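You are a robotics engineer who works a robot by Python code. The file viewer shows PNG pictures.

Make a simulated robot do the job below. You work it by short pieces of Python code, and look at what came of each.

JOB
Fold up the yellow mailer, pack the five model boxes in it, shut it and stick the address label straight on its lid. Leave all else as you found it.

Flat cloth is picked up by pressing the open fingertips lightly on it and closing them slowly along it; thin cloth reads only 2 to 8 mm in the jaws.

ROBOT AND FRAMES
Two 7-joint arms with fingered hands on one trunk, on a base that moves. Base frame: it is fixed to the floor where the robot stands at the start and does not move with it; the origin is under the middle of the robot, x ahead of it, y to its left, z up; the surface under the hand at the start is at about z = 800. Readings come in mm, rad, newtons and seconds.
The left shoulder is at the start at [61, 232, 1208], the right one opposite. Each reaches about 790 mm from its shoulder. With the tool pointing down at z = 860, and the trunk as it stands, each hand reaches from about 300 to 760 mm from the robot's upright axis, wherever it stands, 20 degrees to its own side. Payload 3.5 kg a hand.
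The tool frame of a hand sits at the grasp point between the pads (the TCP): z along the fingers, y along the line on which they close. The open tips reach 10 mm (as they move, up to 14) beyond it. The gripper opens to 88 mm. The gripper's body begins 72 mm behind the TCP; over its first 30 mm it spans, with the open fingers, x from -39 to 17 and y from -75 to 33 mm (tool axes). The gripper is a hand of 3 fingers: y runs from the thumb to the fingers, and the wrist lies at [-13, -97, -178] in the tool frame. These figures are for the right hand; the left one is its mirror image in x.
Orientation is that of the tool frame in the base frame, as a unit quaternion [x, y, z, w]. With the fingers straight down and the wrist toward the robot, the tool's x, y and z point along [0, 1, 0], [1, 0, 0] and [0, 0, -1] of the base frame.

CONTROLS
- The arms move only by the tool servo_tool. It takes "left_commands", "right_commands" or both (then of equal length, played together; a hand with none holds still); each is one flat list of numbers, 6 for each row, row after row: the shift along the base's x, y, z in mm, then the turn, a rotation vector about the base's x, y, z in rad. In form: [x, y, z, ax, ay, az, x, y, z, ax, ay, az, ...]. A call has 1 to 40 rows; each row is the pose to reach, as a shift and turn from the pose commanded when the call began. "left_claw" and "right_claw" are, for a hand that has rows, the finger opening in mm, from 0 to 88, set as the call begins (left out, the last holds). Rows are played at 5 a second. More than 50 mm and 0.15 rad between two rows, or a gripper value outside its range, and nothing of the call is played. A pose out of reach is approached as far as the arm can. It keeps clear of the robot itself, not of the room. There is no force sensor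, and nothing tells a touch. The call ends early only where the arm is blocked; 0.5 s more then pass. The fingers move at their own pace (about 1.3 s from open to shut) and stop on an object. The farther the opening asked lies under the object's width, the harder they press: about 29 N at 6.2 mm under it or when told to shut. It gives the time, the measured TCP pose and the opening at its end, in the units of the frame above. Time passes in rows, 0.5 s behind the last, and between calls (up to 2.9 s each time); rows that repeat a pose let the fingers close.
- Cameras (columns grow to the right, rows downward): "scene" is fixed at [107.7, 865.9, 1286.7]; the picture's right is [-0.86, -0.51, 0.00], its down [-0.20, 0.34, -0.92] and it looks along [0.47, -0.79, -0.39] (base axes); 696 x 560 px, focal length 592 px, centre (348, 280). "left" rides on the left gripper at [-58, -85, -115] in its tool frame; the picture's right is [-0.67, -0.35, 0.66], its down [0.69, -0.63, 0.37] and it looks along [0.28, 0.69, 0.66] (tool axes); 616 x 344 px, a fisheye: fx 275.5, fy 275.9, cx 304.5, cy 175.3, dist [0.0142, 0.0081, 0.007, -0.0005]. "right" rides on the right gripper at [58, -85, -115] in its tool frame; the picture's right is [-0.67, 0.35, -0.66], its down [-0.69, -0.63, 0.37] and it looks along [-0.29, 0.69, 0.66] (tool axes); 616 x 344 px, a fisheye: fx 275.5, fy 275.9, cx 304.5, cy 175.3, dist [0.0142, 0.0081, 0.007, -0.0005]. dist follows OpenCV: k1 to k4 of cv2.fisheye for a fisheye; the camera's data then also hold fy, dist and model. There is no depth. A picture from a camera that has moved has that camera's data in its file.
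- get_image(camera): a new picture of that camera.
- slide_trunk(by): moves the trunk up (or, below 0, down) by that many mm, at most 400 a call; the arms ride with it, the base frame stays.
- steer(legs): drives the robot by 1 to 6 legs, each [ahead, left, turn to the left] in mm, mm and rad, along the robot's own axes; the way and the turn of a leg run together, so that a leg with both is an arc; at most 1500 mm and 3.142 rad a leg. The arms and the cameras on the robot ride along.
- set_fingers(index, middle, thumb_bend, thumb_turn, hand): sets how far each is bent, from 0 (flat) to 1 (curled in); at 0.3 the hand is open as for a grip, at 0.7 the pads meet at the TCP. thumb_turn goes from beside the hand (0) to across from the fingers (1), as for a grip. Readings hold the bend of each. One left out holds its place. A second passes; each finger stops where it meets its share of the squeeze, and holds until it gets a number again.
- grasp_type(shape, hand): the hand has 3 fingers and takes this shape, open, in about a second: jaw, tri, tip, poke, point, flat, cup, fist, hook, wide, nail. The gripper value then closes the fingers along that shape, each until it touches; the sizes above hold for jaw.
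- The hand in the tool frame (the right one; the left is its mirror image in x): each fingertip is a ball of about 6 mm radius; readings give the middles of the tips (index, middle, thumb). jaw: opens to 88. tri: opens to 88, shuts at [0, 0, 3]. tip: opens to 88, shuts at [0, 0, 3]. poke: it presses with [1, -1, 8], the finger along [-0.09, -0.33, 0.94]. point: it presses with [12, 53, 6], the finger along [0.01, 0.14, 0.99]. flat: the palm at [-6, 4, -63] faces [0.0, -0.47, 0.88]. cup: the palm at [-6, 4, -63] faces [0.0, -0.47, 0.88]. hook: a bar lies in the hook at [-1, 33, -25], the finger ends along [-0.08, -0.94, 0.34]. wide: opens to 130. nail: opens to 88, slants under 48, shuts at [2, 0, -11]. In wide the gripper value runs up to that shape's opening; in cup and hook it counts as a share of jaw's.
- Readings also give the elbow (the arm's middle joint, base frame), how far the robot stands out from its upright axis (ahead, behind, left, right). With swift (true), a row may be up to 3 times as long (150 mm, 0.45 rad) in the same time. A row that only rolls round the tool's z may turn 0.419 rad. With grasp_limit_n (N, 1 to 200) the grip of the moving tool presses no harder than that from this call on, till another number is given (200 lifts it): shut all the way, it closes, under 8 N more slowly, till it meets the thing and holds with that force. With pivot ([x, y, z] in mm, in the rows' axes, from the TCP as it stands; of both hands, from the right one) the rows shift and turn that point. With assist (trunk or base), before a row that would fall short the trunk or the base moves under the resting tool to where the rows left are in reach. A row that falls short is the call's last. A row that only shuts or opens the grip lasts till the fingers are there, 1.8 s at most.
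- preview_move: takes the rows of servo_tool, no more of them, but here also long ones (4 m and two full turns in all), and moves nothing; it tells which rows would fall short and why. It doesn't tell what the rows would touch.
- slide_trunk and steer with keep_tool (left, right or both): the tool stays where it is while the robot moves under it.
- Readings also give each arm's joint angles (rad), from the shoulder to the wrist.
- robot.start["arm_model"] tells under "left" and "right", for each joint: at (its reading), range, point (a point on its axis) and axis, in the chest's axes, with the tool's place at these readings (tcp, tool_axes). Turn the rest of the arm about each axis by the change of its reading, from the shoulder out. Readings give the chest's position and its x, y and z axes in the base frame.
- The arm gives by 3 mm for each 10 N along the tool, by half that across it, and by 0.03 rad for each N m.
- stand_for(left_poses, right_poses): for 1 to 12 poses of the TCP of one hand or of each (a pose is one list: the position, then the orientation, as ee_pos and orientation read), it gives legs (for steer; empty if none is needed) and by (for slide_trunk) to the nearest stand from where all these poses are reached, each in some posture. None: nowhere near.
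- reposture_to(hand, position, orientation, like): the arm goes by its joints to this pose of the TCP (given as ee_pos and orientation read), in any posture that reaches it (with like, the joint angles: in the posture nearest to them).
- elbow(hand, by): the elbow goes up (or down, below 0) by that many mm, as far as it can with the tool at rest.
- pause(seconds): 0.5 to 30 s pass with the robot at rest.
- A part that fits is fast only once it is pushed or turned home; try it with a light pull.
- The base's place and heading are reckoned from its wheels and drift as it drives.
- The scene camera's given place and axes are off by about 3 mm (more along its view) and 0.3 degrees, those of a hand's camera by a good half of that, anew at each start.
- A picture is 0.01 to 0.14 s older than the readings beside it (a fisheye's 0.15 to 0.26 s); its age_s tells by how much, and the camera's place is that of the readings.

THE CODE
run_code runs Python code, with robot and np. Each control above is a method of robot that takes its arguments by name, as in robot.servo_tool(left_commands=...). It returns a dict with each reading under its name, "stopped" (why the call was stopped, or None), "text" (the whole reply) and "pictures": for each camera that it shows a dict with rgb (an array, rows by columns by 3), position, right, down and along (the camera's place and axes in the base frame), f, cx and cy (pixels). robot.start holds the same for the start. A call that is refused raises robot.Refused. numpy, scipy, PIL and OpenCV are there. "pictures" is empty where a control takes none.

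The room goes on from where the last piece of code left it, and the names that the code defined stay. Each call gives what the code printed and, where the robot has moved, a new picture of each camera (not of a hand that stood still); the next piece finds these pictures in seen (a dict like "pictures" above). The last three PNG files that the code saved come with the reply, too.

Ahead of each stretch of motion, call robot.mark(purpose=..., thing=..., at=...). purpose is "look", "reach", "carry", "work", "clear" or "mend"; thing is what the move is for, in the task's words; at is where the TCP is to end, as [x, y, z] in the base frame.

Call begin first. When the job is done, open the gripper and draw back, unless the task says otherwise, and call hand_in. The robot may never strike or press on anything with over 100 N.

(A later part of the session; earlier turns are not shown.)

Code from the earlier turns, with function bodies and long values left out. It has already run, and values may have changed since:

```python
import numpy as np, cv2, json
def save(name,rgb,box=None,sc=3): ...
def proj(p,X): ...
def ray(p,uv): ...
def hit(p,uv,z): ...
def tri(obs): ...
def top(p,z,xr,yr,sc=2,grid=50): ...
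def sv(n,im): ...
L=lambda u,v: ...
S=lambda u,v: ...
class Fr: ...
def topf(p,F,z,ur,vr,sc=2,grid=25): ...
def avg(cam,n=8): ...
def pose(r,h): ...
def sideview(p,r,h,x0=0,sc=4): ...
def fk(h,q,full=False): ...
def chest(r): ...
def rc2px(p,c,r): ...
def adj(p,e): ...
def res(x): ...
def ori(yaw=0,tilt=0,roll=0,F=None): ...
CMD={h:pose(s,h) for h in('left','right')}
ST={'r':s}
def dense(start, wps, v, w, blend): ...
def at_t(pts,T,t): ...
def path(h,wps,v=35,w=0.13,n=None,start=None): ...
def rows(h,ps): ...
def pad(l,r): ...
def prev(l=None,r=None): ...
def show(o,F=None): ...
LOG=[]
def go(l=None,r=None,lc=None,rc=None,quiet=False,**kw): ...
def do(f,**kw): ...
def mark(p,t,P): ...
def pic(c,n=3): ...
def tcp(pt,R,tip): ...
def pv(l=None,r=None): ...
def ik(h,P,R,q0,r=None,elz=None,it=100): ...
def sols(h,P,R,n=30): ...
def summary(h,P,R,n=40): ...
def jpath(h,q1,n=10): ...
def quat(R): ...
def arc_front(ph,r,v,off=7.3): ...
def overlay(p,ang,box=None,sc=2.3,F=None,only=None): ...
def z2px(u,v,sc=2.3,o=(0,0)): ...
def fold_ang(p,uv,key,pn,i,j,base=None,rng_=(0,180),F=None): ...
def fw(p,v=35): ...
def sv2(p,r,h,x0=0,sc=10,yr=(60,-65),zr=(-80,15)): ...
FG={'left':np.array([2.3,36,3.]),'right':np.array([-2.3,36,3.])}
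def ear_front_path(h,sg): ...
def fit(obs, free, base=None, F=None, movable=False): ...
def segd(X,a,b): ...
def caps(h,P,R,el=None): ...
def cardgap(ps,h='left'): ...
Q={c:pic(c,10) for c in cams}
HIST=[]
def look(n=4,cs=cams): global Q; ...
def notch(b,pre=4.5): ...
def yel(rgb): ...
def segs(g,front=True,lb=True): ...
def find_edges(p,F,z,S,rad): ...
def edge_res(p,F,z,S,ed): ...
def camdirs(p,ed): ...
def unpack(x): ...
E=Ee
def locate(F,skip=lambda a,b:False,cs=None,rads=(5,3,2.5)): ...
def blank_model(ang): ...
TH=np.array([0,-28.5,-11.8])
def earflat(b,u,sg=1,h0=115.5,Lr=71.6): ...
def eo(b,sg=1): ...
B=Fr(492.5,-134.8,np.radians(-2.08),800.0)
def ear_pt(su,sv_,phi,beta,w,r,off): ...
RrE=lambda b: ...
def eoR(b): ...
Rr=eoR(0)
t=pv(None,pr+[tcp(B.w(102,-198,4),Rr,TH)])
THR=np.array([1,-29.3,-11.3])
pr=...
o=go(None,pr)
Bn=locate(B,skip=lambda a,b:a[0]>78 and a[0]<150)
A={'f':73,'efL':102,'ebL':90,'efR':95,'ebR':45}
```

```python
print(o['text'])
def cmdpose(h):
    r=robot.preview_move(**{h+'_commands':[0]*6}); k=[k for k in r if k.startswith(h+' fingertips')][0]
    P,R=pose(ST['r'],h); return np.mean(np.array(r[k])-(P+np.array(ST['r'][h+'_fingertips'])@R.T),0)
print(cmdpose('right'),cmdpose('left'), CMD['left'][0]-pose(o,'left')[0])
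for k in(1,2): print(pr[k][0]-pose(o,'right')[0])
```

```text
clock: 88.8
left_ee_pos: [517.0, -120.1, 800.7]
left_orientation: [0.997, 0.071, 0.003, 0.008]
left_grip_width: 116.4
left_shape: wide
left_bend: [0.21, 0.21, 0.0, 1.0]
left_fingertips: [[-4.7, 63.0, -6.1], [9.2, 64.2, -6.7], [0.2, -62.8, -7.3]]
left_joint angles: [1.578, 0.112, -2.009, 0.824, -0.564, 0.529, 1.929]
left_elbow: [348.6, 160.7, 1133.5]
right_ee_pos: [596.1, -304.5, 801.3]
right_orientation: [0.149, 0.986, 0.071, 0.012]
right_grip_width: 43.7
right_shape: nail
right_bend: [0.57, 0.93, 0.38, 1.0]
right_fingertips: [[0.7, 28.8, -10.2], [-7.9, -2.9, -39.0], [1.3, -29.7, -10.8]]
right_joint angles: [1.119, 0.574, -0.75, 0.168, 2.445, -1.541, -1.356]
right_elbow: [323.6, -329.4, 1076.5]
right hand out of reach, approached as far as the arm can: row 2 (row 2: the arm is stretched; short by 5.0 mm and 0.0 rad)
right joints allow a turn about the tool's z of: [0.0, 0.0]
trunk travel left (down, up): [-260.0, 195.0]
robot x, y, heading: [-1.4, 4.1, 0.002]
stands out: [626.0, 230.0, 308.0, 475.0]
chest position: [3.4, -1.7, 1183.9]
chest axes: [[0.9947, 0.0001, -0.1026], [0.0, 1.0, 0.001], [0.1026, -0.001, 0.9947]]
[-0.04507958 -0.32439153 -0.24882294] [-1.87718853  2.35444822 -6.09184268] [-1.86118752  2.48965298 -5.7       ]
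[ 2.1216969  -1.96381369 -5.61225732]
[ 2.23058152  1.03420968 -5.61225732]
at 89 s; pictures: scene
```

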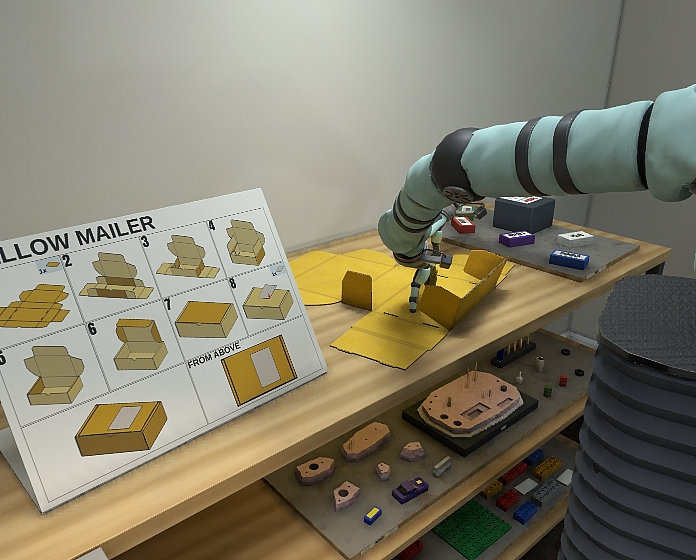

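```python
def resync(h):
    P,R=pose(ST['r'],h); CMD[h]=(P+cmdpose(h),R)
_go=go
def go(l=None,r=None,**kw):
    o=_go(l,r,**kw)
    bad=[x for x in o['text'].split('\n') if 'out of reach' in x or 'blocked' in x]
    if bad or o['stopped']:
        print('!!!',bad)
        for h,p in(('left',l),('right',r)):
            if p: resync(h)
    return o
def qs(h,ps):
    q=np.array(ST['r'][h+'_joint angles']); out=[]
    for P,R in ps:
        q,ok,_=ik(h,P,R,q); out.append(q if ok else q*0)
    return np.array(out)
P,R=pose(ST['r'],'right'); CMD['right']=(P,Rr)
def eoR(b): return ori(np.interp(b,[60,168],[60,40]),np.interp(b,[90,168],[8,2]))
Rr=eoR(0)
pr=path('right',[tcp(B.w(98,-198,8.5),Rr,THR)])+[tcp(B.w(98,v,z),Rr,THR) for v,z in[(-197,3),(-194,3),(-191,3),(-188.3,3)]]+[tcp(earflat(b,98,-1,114.4)-[0,0,0.6],Rr,THR) for b in(1,4,9,16,25,35,45)]
rest=[tcp(earflat(b,98,-1,114.4),eoR(b),THR) for b in range(53,172,9)]
print(np.round(qs('right',pr+rest)[:,3],2)); print(pv(None,pr))
```

```text
[0. 0. 0. 0. 0. 0. 0. 0. 0. 0. 0. 0. 0. 0. 0. 0. 0. 0. 0. 0. 0. 0. 0. 0.
 0. 0. 0. 0.]
every row is in reach
at 89 s; pictures: scene
```

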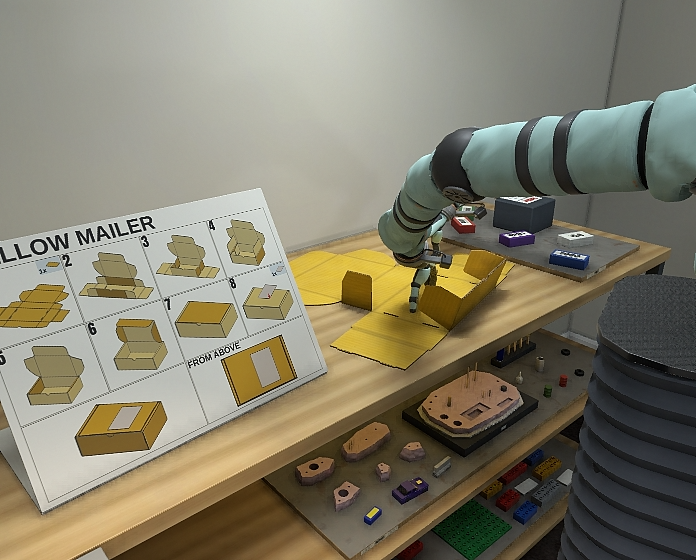

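```python
def sw(h,ps):
    c,Rc=chest(ST['r']); S=c+Rc@np.array([50,235 if h=='left' else -235,15.]); m=np.array([13 if h=='left' else -13,-97,-178.])
    return np.round([np.linalg.norm(P+R@m-S) for P,R in ps])
print(sw('right',[pose(ST['r'],'right')]),sw('right',pr+rest))
for o_ in LOG[-24:]: print([(sw(h,[pose(o_,h)])[0],o_[h+'_joint angles'][3]) for h in('left','right')])
```

```text
[597.] [589. 581. 573. 575. 574. 574. 573. 571. 570. 567. 564. 559. 554. 549.
 545. 541. 535. 530. 526. 523. 521. 520. 520. 521. 522. 524. 526. 529.]
[(np.float64(365.0), 2.014), (np.float64(493.0), 1.389)]
[(np.float64(396.0), 1.876), (np.float64(493.0), 1.393)]
[(np.float64(407.0), 1.827), (np.float64(493.0), 1.393)]
[(np.float64(407.0), 1.831), (np.float64(493.0), 1.391)]
[(np.float64(356.0), 2.077), (np.float64(494.0), 1.395)]
[(np.float64(356.0), 2.077), (np.float64(494.0), 1.395)]
[(np.float64(579.0), 0.688), (np.float64(494.0), 1.395)]
[(np.float64(584.0), 0.604), (np.float64(493.0), 1.395)]
[(np.float64(579.0), 0.698), (np.float64(493.0), 1.395)]
[(np.float64(586.0), 0.567), (np.float64(493.0), 1.393)]
[(np.float64(586.0), 0.557), (np.float64(493.0), 1.389)]
[(np.float64(578.0), 0.693), (np.float64(494.0), 1.393)]
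[(np.float64(597.0), 0.216), (np.float64(493.0), 1.401)]
[(np.float64(562.0), 0.881), (np.float64(493.0), 1.396)]
[(np.float64(570.0), 0.806), (np.float64(494.0), 1.398)]
[(np.float64(516.0), 1.269), (np.float64(493.0), 1.401)]
[(np.float64(516.0), 1.267), (np.float64(494.0), 1.401)]
[(np.float64(559.0), 0.932), (np.float64(280.0), 2.375)]
[(np.float64(568.0), 0.824), (np.float64(291.0), 2.314)]
[(np.float64(568.0), 0.822), (np.float64(293.0), 2.3)]
[(np.float64(568.0), 0.827), (np.float64(440.0), 1.679)]
[(np.float64(568.0), 0.829), (np.float64(439.0), 1.682)]
[(np.float64(568.0), 0.831), (np.float64(595.0), 0.405)]
[(np.float64(568.0), 0.824), (np.float64(597.0), 0.168)]
at 89 s; pictures: none, as the robot has not moved
```

```python
mark('work','right back ear of the mailer',pr[-1][0])
o=go(None,pr); look(); Bn=locate(B,skip=lambda a,b:a[0]>78 and a[0]<150)
sv('b.png',overlay(Q['right'],A,(150,100,400,330),5,F=Bn))
```

```text
t 92.7 stopped None
left tcp(box) [24.  15.9  0.6] err [ 2.  -2.1  5.6] [ 0.1 -0.3  0.1] w 114.8 wide [0.2, 0.2, 0.0, 1.0]
   tips tool [[-4.7, 63.0, -6.1], [9.2, 64.2, -6.7], [0.2, -64.1, -6.4]] box [[30.4, -46.9, 7.7], [44.3, -45.6, 8.4], [12.9, 79.1, 6.0]]
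   q [1.58, 0.113, -2.009, 0.827, -0.565, 0.529, 1.929] elbow [348.6, 160.7, 1133.5]
right tcp(box) [ 114.8 -142.7   46.1] err [ 0.6 -0.5  0.8] [ 0.   0.  -0.2] w 43.7 nail [0.57, 0.93, 0.38, 1.0]
   tips tool [[0.7, 28.8, -10.2], [-7.9, -2.9, -39.0], [0.4, -28.4, -11.6]] box [[127.8, -119.0, 60.2], [117.4, -153.9, 84.3], [99.5, -168.2, 53.6]]
   q [0.929, 0.89, -0.841, 1.009, 2.21, -1.054, -0.819] elbow [267.1, -426.0, 1072.1]
chest [3.6, -1.7, 1183.4] [-1.4, 4.1, 0.002]
locate [ 493.4 -133. ] -1.82 moved [0.9 1.8] 0.26 {'left': 4, 'right': 23, 'scene': 11} med 0.18
at 93 s; pictures: scene, right, b.png
```

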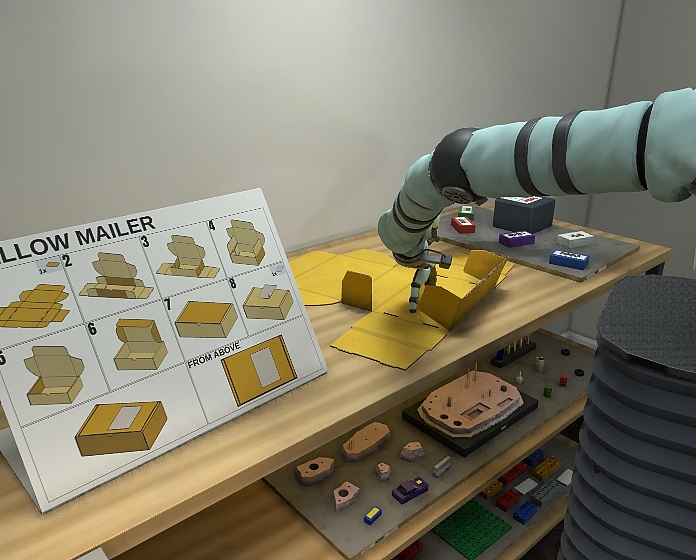

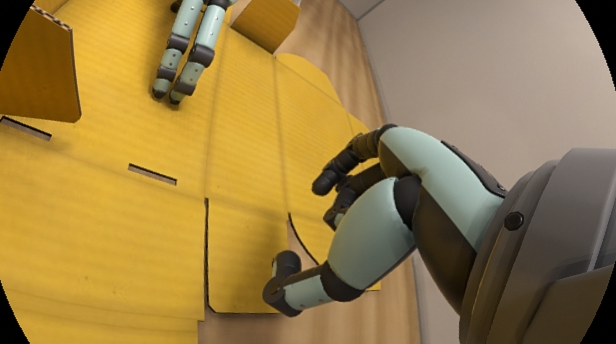

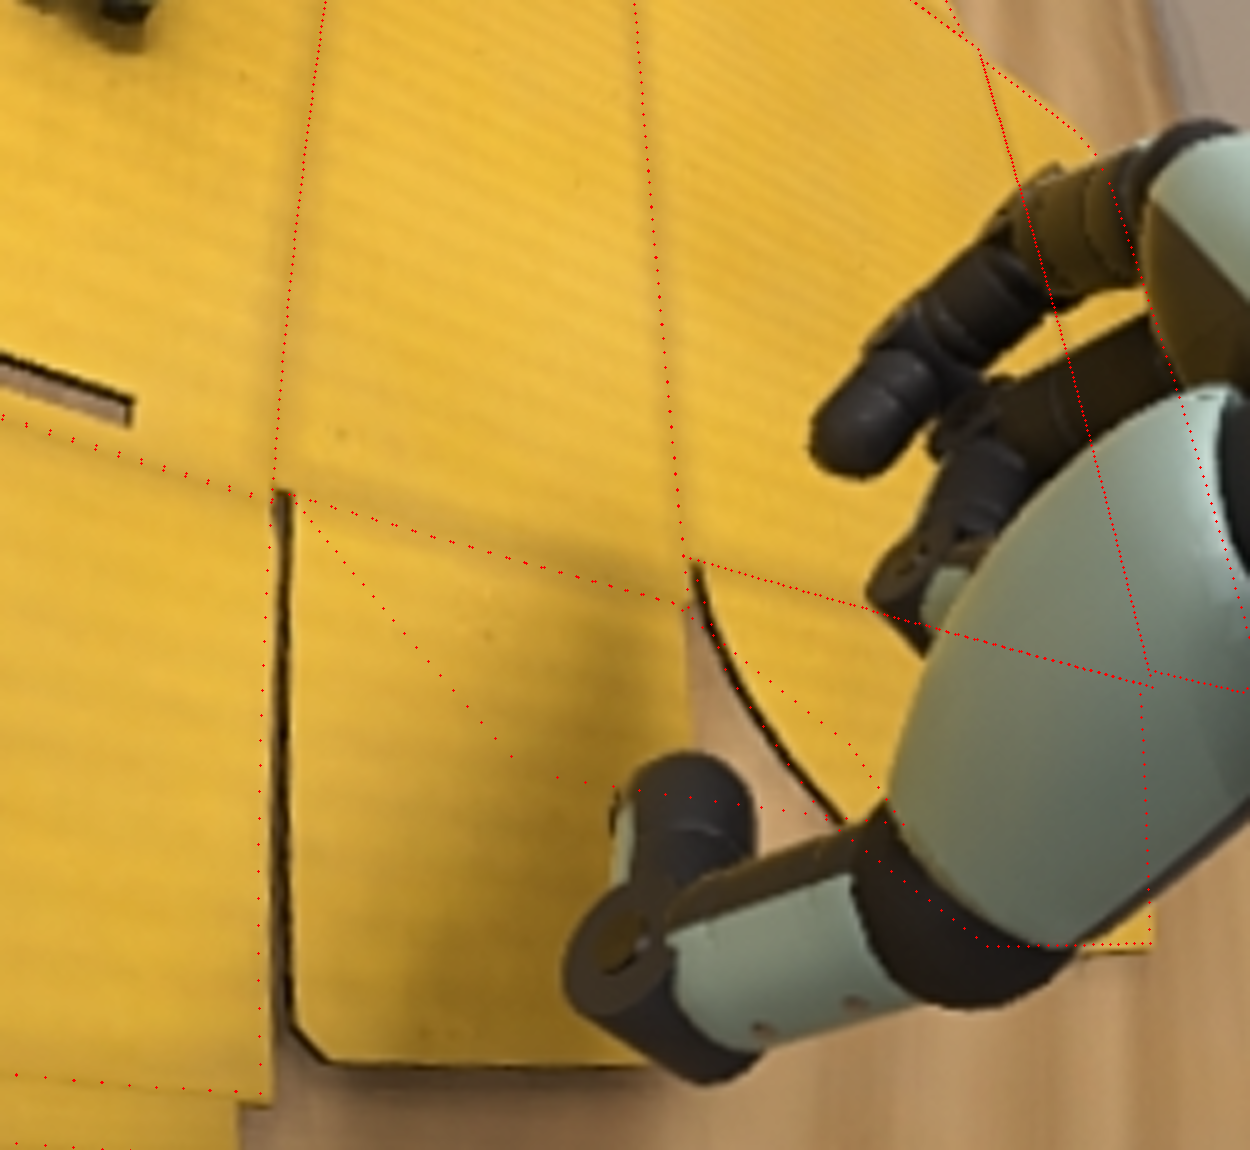

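```python
p=Q['right']
for uv in[(293,1023),(328,1061),(600,1064),(272,1100),(295,497)]:
    q=z2px(*uv,5,(150,100)); print([np.round(Bn.l(hit(p,q,800+z))[:2],1) for z in(1.7,4,6,8)])
pp=adj(HIST[-2][1]['right'],E['right'])
for uv in[(510,645),(533,692),(640,746),(473,714)]: print(np.round(Bn.l(hit(pp,z2px(*uv,5,(150,100)),801.7)),1))
```

```text
[array([  80.9, -182.9]), array([  79.8, -183.2]), array([  78.8, -183.5]), array([  77.9, -183.7])]
[array([  85.2, -187.1]), array([  84. , -187.3]), array([  83. , -187.5]), array([  82. , -187.7])]
[array([ 124.3, -186.8]), array([ 122.5, -187. ]), array([ 121. , -187.2]), array([ 119.4, -187.4])]
[array([  78.1, -191.8]), array([  77., -192.]), array([  76.1, -192.1]), array([  75.1, -192.2])]
[array([  80. , -116.1]), array([  78.9, -117.5]), array([  78. , -118.6]), array([  77. , -119.8])]
[  82.8 -183.9    1.7]
[  86.3 -187.4    1.7]
[  99.7 -187.5    1.7]
[  80.4 -192.6    1.7]
at 93 s; pictures: none, as the robot has not moved
```

```python
B=Bn
def eoR(b): return ori(np.interp(b,[60,168],[66,40]),np.interp(b,[90,168],[8,2]))
Rr=eoR(0); THR=np.array([0.5,-28.6,-11.5])
pr=path('right',[tcp(B.w(96,-196,25),Rr,THR)+(22,),tcp(B.w(96,-198,10),Rr,THR)+(10,)])+[tcp(B.w(96,v,z),Rr,THR) for v,z in[(-198,2.5),(-195,2.5),(-192,2.5),(-188.8,2.5)]]
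print(sw('right',pr),pv(None,pr)); mark('mend','right back ear of the mailer',pr[-1][0])
o=go(None,pr); look(); Bn=locate(B,skip=lambda a,b:a[0]>78 and a[0]<150 and a[1]>0)
sv('b.png',overlay(Q['right'],{},(200,190,350,330),8,F=Bn))
```

```text
[561. 573. 577. 580. 583. 582. 582. 581.] every row is in reach
t 94.7 stopped None
left tcp(box) [22.5 13.9  0.6] err [ 1.3 -2.1  5.6] [ 0.1 -0.4  0.2] w 114.8 wide [0.2, 0.2, 0.0, 1.0]
   tips tool [[-4.7, 63.0, -6.1], [9.2, 64.2, -6.7], [0.2, -64.1, -6.4]] box [[28.7, -48.8, 7.7], [42.6, -47.6, 8.4], [11.6, 77.2, 5.9]]
   q [1.574, 0.11, -2.007, 0.817, -0.565, 0.534, 1.923] elbow [346.7, 160.2, 1136.4]
right tcp(box) [ 110.4 -165.    -1.1] err [ 1.7 -3.3  3.8] [-0.4 -0.1 -0.3] w 42.9 nail [0.57, 0.93, 0.38, 1.0]
   tips tool [[0.7, 28.8, -10.2], [-7.9, -2.9, -39.0], [-0.5, -28.7, -11.3]] box [[120.8, -139.9, 12.9], [114.1, -175.5, 37.2], [98.5, -192.5, 6.3]]
   q [0.939, 0.74, -0.763, 0.668, 2.306, -1.239, -1.107] elbow [283.4, -387.7, 1052.6]
chest [0.9, -0.6, 1184.3] [-1.4, 4.0, 0.002]
locate [ 494.4 -131.4] -2.0 moved [0.9 1.6] -0.18 {'left': 3, 'right': 27, 'scene': 12} med 0.34
at 95 s; pictures: scene, right, b.png
```

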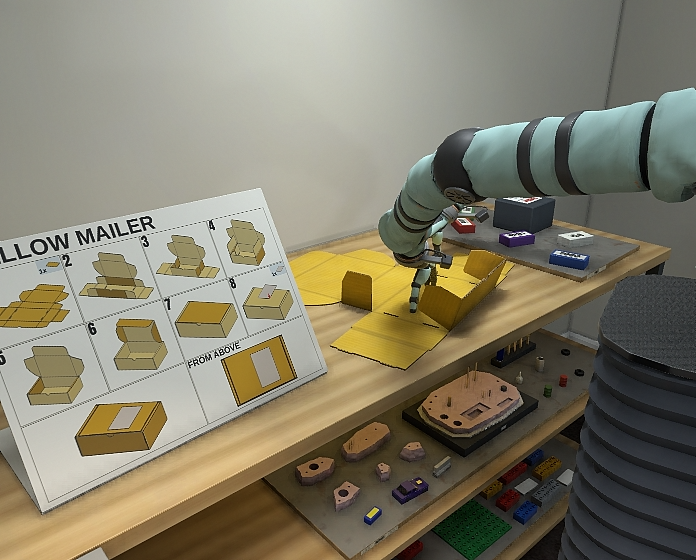

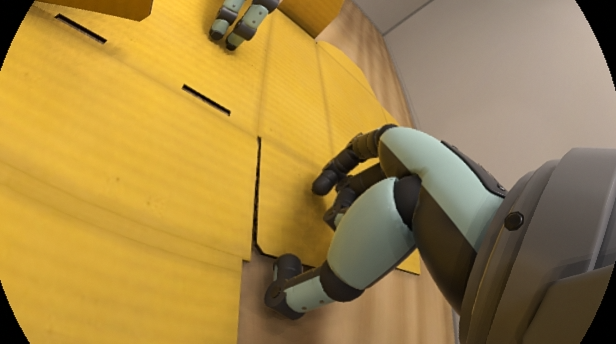

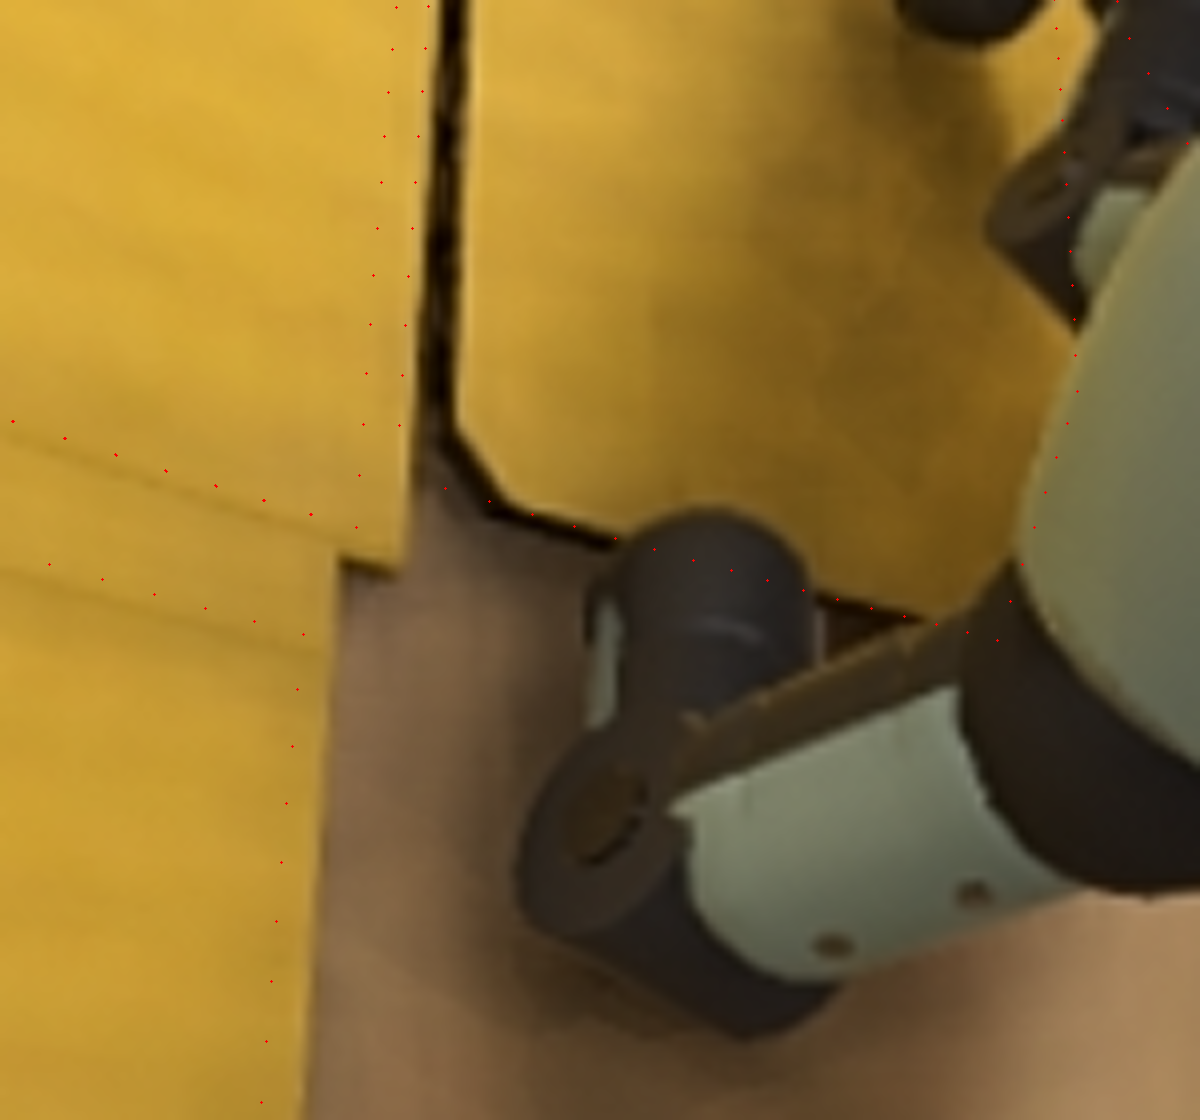

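```python
pr=[tcp(earflat(b,96,-1,113.8)-[0,0,0.8],Rr,THR) for b in(0,2,5,10,17,26,35,45)]
mark('work','right back ear of the mailer',pr[-1][0])
o=go(None,pr); look(); Bn=locate(B,skip=lambda a,b:a[0]>78 and a[0]<150)
sv('b.png',overlay(Q['right'],A,(150,100,400,330),5,F=Bn))
```

```text
t 96.8 stopped None
left tcp(box) [22.3 15.2  0.9] err [ 1.1 -0.9  5.9] [-0.  -0.3  0.1] w 115.1 wide [0.2, 0.2, 0.0, 1.0]
   tips tool [[-4.7, 63.0, -6.1], [9.2, 64.2, -6.7], [0.2, -64.1, -6.4]] box [[28.4, -47.5, 8.1], [42.3, -46.3, 8.8], [11.5, 78.5, 6.1]]
   q [1.576, 0.115, -2.007, 0.826, -0.565, 0.531, 1.923] elbow [348.2, 159.6, 1135.1]
right tcp(box) [ 108.9 -144.5   47.6] err [ 0.3 -4.   2.8] [-0.2 -0.2  0.2] w 43.2 nail [0.57, 0.93, 0.38, 1.0]
   tips tool [[0.7, 28.8, -10.2], [-7.9, -2.9, -39.0], [0.6, -27.6, -12.3]] box [[119.2, -119.4, 61.7], [112.7, -155.2, 85.9], [96.6, -170.8, 56.0]]
   q [0.939, 0.848, -0.785, 0.935, 2.253, -1.201, -0.899] elbow [275.2, -412.1, 1070.7]
chest [1.8, -1.8, 1183.1] [-1.4, 4.1, 0.002]
locate [ 493.9 -132.5] -1.64 moved [0.5 0.5] 0.18 {'left': 3, 'right': 28, 'scene': 15} med 0.47
at 97 s; pictures: scene, right, b.png
```

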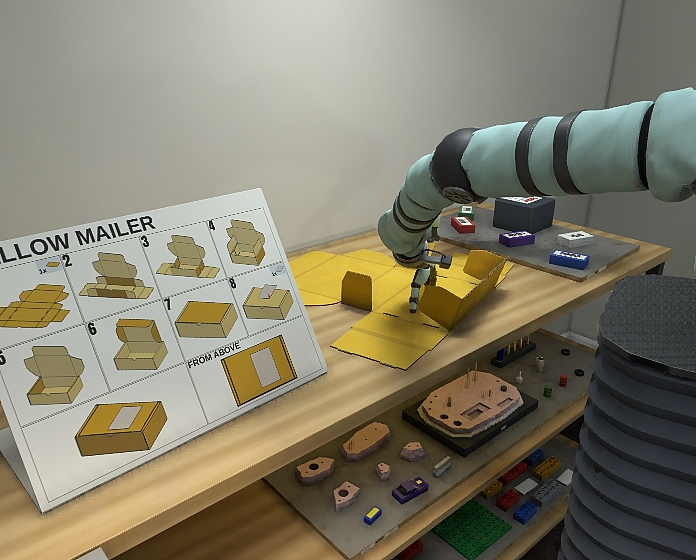

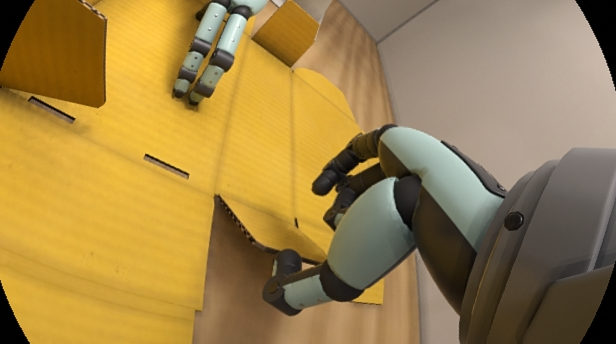

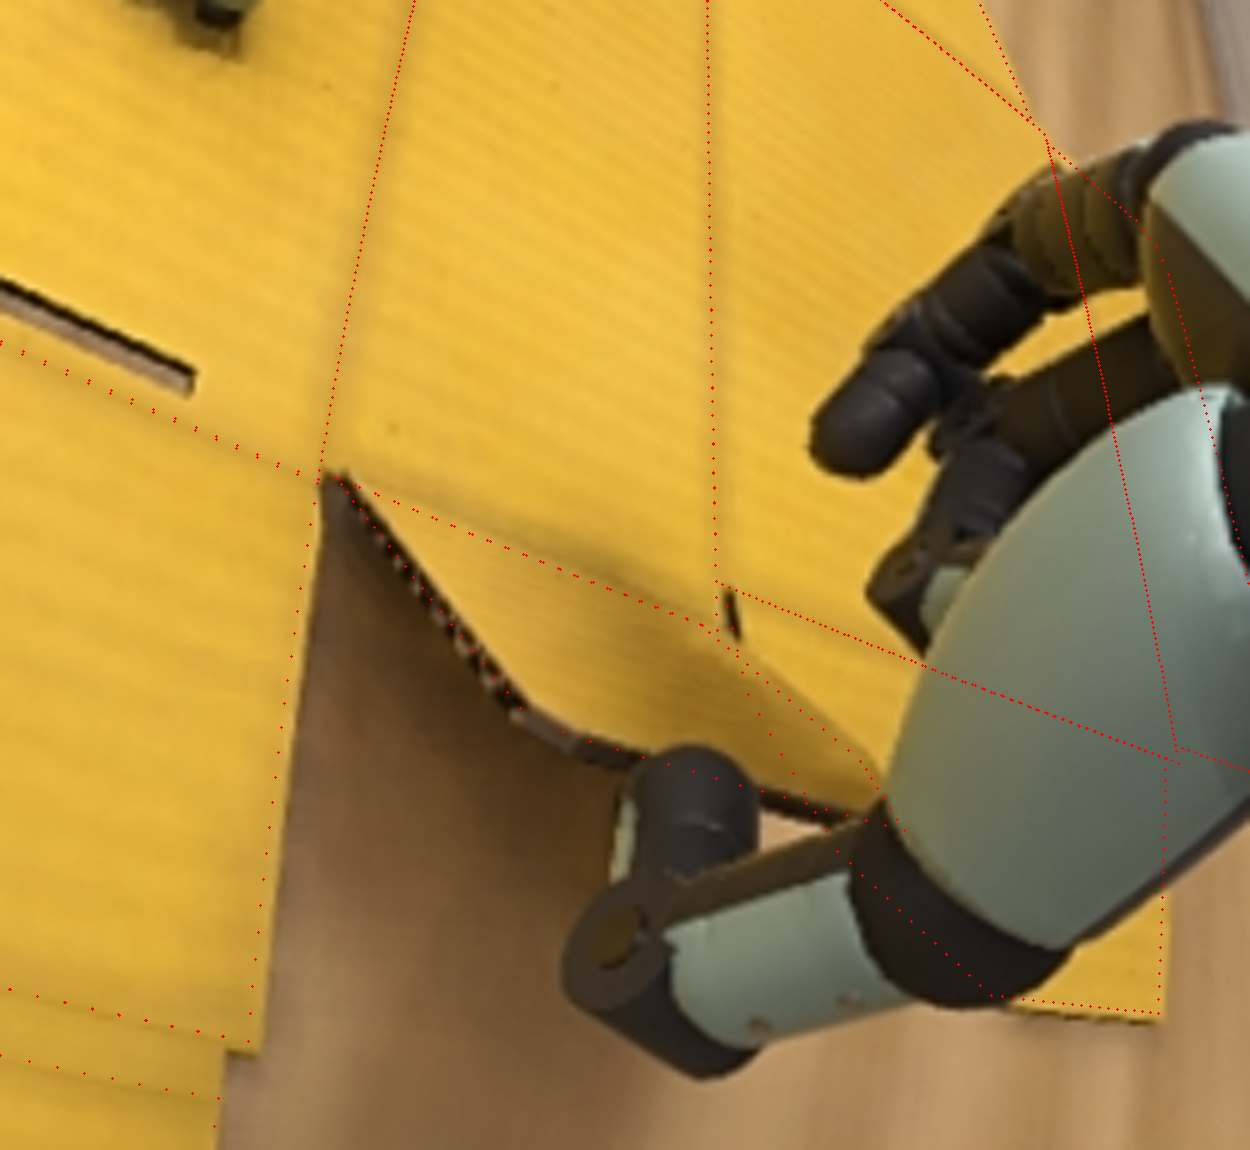

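```python
B=Bn
pr=[tcp(earflat(b,96,-1,115.2)-[0,0,0.5],eoR(b),THR) for b in(53,62,71,80,90,100,110,120,131,142,152,161,168,173,173,173,160,144,128,112)]
Rp=ori(88,0,-20); NP=np.array([1.,0,-11.5])
pr+=path('right',[tcp(B.w(110,-128,65),ori(72,4,-8),THR)+(15,),tcp(B.w(121,-111,63),Rp,NP)+(15,)],start=pr[-1])
print(len(pr),sw('right',pr)); t=pv(None,pr); print(t)
if t.startswith('every'):
    mark('work','right back ear of the mailer',pr[-1][0])
    o=go(None,pr); look(); Bn=locate(B,skip=lambda a,b:a[0]>78 and a[0]<150); A['ebR']=95
    sv('b.png',overlay(Q['right'],A,F=Bn)); sv('a.png',overlay(Q['left'],A,F=Bn))
```

```text
26 [556. 551. 545. 539. 533. 529. 526. 525. 524. 524. 526. 527. 529. 531.
 531. 531. 527. 525. 524. 526. 533. 540. 546. 546. 546. 546.]
every row is in reach
t 102.4 stopped None
left tcp(box) [21.9 14.7  0.9] err [ 1.2 -0.8  5.9] [ 0.1 -0.3  0.1] w 115.1 wide [0.2, 0.2, 0.0, 1.0]
   tips tool [[-4.7, 63.0, -6.1], [8.3, 65.2, -6.9], [-1.2, -63.9, -7.4]] box [[27.8, -48.1, 8.0], [41.0, -48.0, 8.9], [10.0, 77.6, 7.2]]
   q [1.578, 0.112, -2.009, 0.824, -0.565, 0.531, 1.927] elbow [350.8, 158.7, 1134.4]
right tcp(box) [ 125.5 -111.6   52.4] err [-0.4 -0.4 -0.1] [ 0.3 -0.1  0.2] w 42.8 nail [0.57, 0.93, 0.38, 1.0]
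   tips tool [[0.7, 28.8, -10.2], [-7.9, -2.9, -39.0], [-0.5, -29.0, -10.3]] box [[122.3, -82.7, 61.9], [119.5, -114.5, 91.7], [121.5, -140.5, 62.1]]
   q [0.976, 0.82, -0.829, 1.044, 2.086, -1.131, -1.23] elbow [282.1, -405.2, 1071.0]
chest [3.6, -0.1, 1184.4] [-1.4, 4.1, 0.002]
locate [ 491.7 -138.2] -2.05 moved [-2.2 -5.7] -0.41 {'left': 11, 'right': 4, 'scene': 15} med 0.26
at 102 s; pictures: scene, right, b.png, a.png
```

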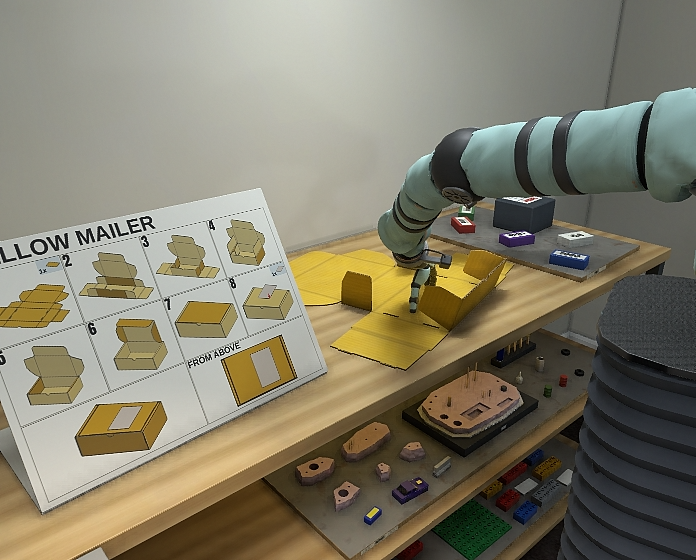

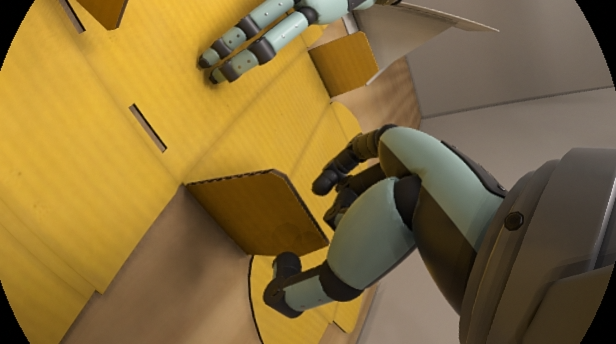

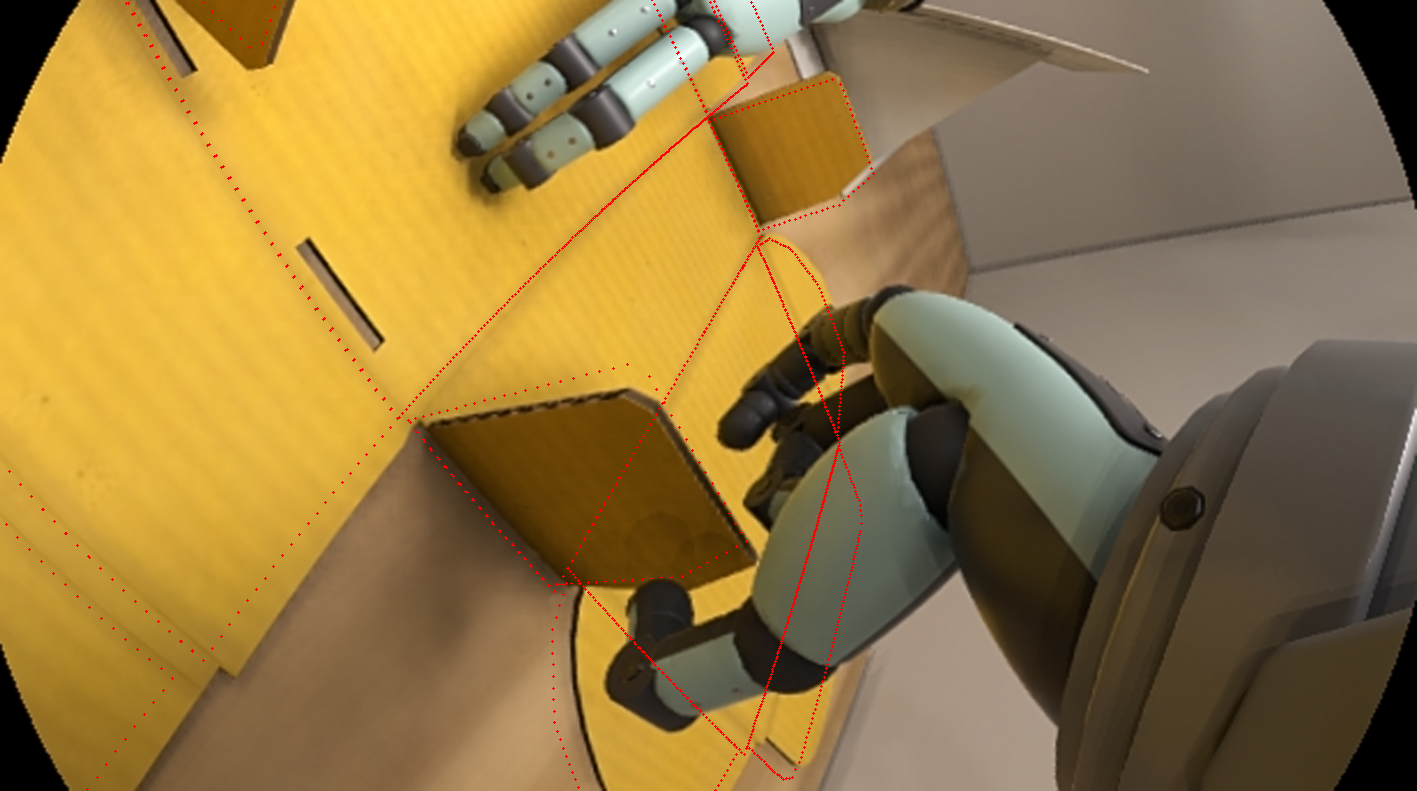

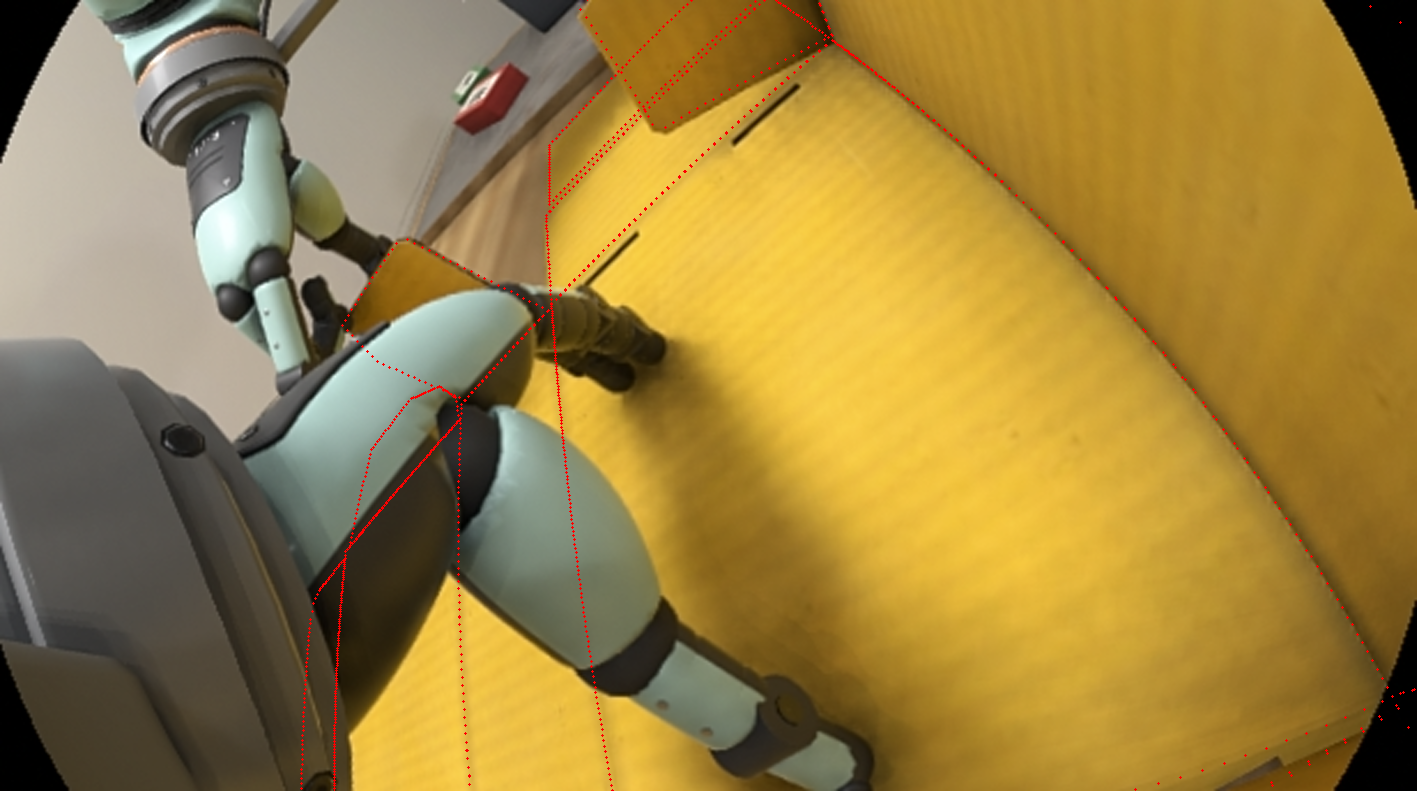

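```python
import inspect
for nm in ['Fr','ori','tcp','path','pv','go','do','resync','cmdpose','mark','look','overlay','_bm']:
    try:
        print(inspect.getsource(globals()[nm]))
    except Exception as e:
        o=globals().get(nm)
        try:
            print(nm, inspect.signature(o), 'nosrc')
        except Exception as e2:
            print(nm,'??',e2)
look()
for c in Q: save(c+'.png',Q[c]['rgb'],None,2)
```

```text
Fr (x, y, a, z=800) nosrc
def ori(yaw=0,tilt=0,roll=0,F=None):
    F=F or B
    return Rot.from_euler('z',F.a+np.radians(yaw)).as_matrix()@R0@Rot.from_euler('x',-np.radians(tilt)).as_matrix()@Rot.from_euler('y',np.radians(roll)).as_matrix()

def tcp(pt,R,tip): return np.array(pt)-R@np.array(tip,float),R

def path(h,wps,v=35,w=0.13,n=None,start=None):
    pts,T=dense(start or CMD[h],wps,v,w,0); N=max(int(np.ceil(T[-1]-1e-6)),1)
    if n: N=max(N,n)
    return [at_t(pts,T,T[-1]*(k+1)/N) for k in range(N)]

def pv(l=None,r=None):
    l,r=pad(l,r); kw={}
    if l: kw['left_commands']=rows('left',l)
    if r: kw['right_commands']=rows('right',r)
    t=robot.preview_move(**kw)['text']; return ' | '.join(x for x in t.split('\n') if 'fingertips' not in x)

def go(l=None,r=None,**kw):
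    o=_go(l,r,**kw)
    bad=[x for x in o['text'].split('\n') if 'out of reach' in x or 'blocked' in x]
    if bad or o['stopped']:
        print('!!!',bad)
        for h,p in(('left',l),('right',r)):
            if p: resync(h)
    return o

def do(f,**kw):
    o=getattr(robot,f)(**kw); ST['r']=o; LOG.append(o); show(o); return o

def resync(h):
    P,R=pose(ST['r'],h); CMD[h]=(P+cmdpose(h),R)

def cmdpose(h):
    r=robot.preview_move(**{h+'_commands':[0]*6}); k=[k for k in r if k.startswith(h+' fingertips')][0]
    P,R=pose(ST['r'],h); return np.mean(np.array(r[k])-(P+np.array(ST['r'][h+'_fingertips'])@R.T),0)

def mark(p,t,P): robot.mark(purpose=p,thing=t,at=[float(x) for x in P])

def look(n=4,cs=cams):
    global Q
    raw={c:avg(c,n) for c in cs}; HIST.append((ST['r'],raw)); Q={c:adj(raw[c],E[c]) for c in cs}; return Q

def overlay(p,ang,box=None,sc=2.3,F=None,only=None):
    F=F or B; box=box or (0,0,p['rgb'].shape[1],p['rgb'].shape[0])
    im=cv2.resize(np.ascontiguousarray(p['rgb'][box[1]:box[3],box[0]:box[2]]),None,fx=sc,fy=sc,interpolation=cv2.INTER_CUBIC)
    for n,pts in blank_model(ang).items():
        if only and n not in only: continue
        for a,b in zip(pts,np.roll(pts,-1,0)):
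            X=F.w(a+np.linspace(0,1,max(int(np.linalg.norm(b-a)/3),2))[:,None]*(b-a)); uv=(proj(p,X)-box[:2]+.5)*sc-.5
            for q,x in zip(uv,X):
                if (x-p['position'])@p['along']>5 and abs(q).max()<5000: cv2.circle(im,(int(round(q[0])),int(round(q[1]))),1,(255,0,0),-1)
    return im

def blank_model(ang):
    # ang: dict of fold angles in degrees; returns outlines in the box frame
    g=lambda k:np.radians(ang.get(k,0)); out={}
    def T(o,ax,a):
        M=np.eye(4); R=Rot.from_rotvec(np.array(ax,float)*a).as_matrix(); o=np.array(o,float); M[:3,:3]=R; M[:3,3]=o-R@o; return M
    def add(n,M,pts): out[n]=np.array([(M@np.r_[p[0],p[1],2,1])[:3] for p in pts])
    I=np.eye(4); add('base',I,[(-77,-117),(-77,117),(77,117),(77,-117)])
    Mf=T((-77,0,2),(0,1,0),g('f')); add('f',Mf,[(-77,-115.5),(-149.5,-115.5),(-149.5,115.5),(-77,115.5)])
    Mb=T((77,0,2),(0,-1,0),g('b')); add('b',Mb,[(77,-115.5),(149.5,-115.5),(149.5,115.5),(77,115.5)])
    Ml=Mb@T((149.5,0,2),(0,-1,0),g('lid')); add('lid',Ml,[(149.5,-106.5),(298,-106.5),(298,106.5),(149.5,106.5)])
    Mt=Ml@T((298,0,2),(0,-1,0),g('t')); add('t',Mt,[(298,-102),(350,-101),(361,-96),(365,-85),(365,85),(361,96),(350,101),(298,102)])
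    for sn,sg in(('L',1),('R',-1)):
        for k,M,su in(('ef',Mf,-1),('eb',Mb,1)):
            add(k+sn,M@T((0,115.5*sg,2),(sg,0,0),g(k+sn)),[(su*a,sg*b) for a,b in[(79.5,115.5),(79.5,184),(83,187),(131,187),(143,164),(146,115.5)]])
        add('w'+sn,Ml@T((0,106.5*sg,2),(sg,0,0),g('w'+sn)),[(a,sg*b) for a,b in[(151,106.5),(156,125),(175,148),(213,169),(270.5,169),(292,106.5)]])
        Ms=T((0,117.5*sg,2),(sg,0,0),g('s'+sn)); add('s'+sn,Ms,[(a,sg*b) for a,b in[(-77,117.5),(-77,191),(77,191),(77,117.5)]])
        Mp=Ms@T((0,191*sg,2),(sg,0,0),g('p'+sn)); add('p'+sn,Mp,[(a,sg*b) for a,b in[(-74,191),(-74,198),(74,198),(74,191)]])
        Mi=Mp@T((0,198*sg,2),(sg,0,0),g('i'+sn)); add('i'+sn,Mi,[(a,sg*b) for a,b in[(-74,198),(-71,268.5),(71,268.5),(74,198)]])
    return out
at 102 s; pictures: left.png, right.png, scene.png
```

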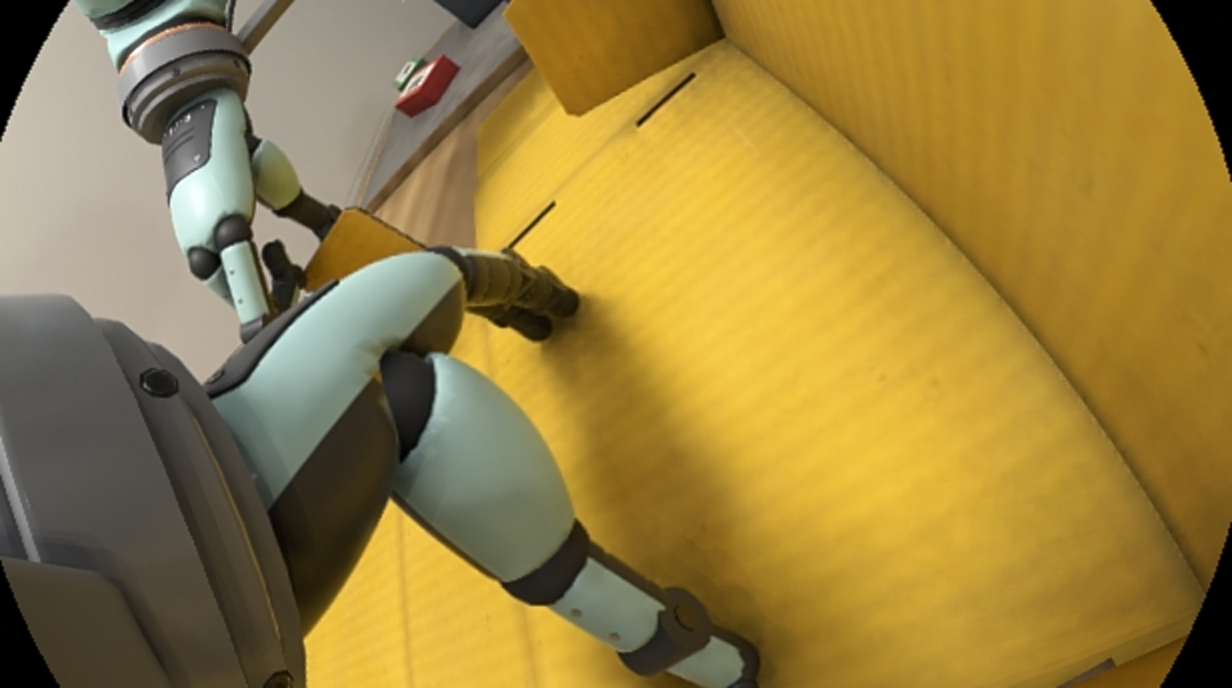

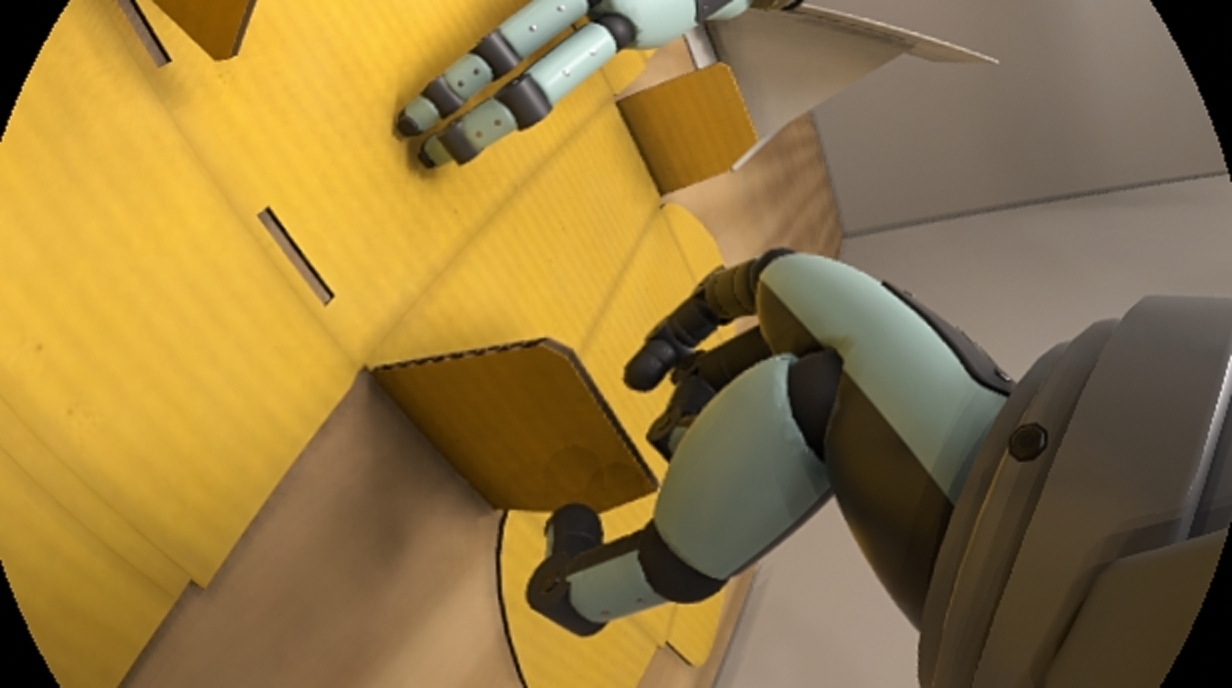

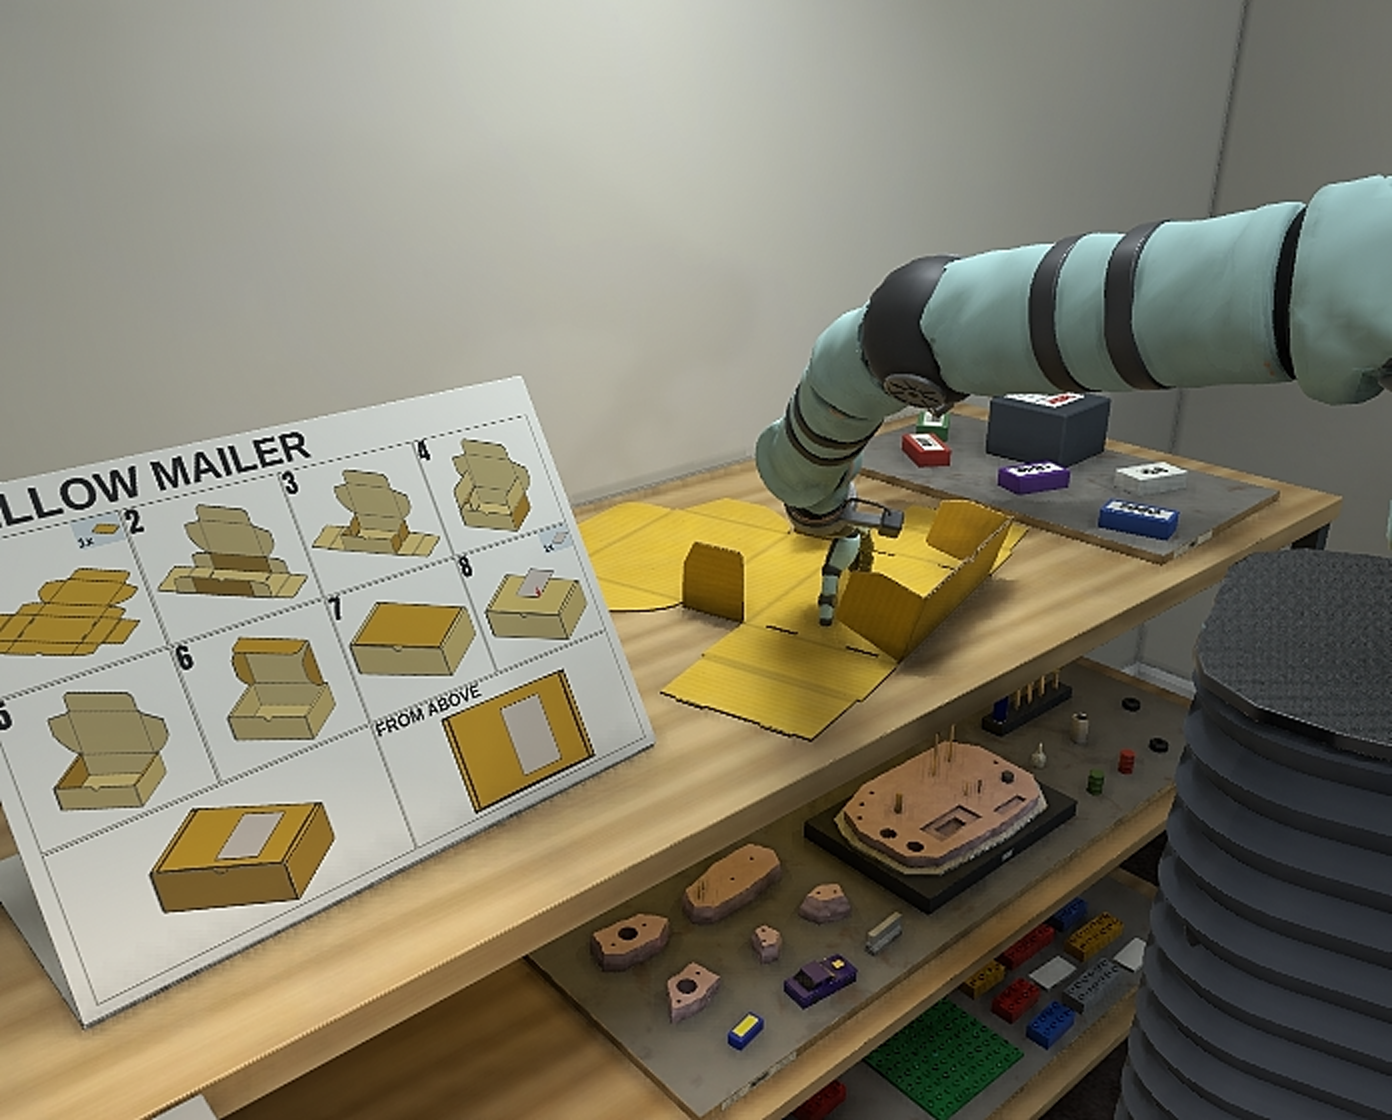

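```python
A.update({'ebR':91,'ebL':90})
sv('a.png',overlay(Q['right'],A,(60,0,420,344),3.2))
sv('b.png',overlay(Q['left'],A,None,2.2))
r=ST['r']
for h in('left','right'):
    P,R=pose(r,h); print(h,np.round([B.l(P+R@np.array(t)) for t in r[h+'_fingertips']],1))
print(B.o,np.degrees(B.a), NP)
```

```text
left [[ 27.8 -48.1   8. ]
 [ 41.  -48.    8.9]
 [ 10.   77.6   7.2]]
right [[ 122.3  -82.7   61.9]
 [ 119.5 -114.5   91.7]
 [ 121.5 -140.5   62.1]]
[ 493.94101558 -132.48466197  800.        ] -1.6426966836747783 [  1.    0.  -11.5]
at 102 s; pictures: a.png, b.png
```

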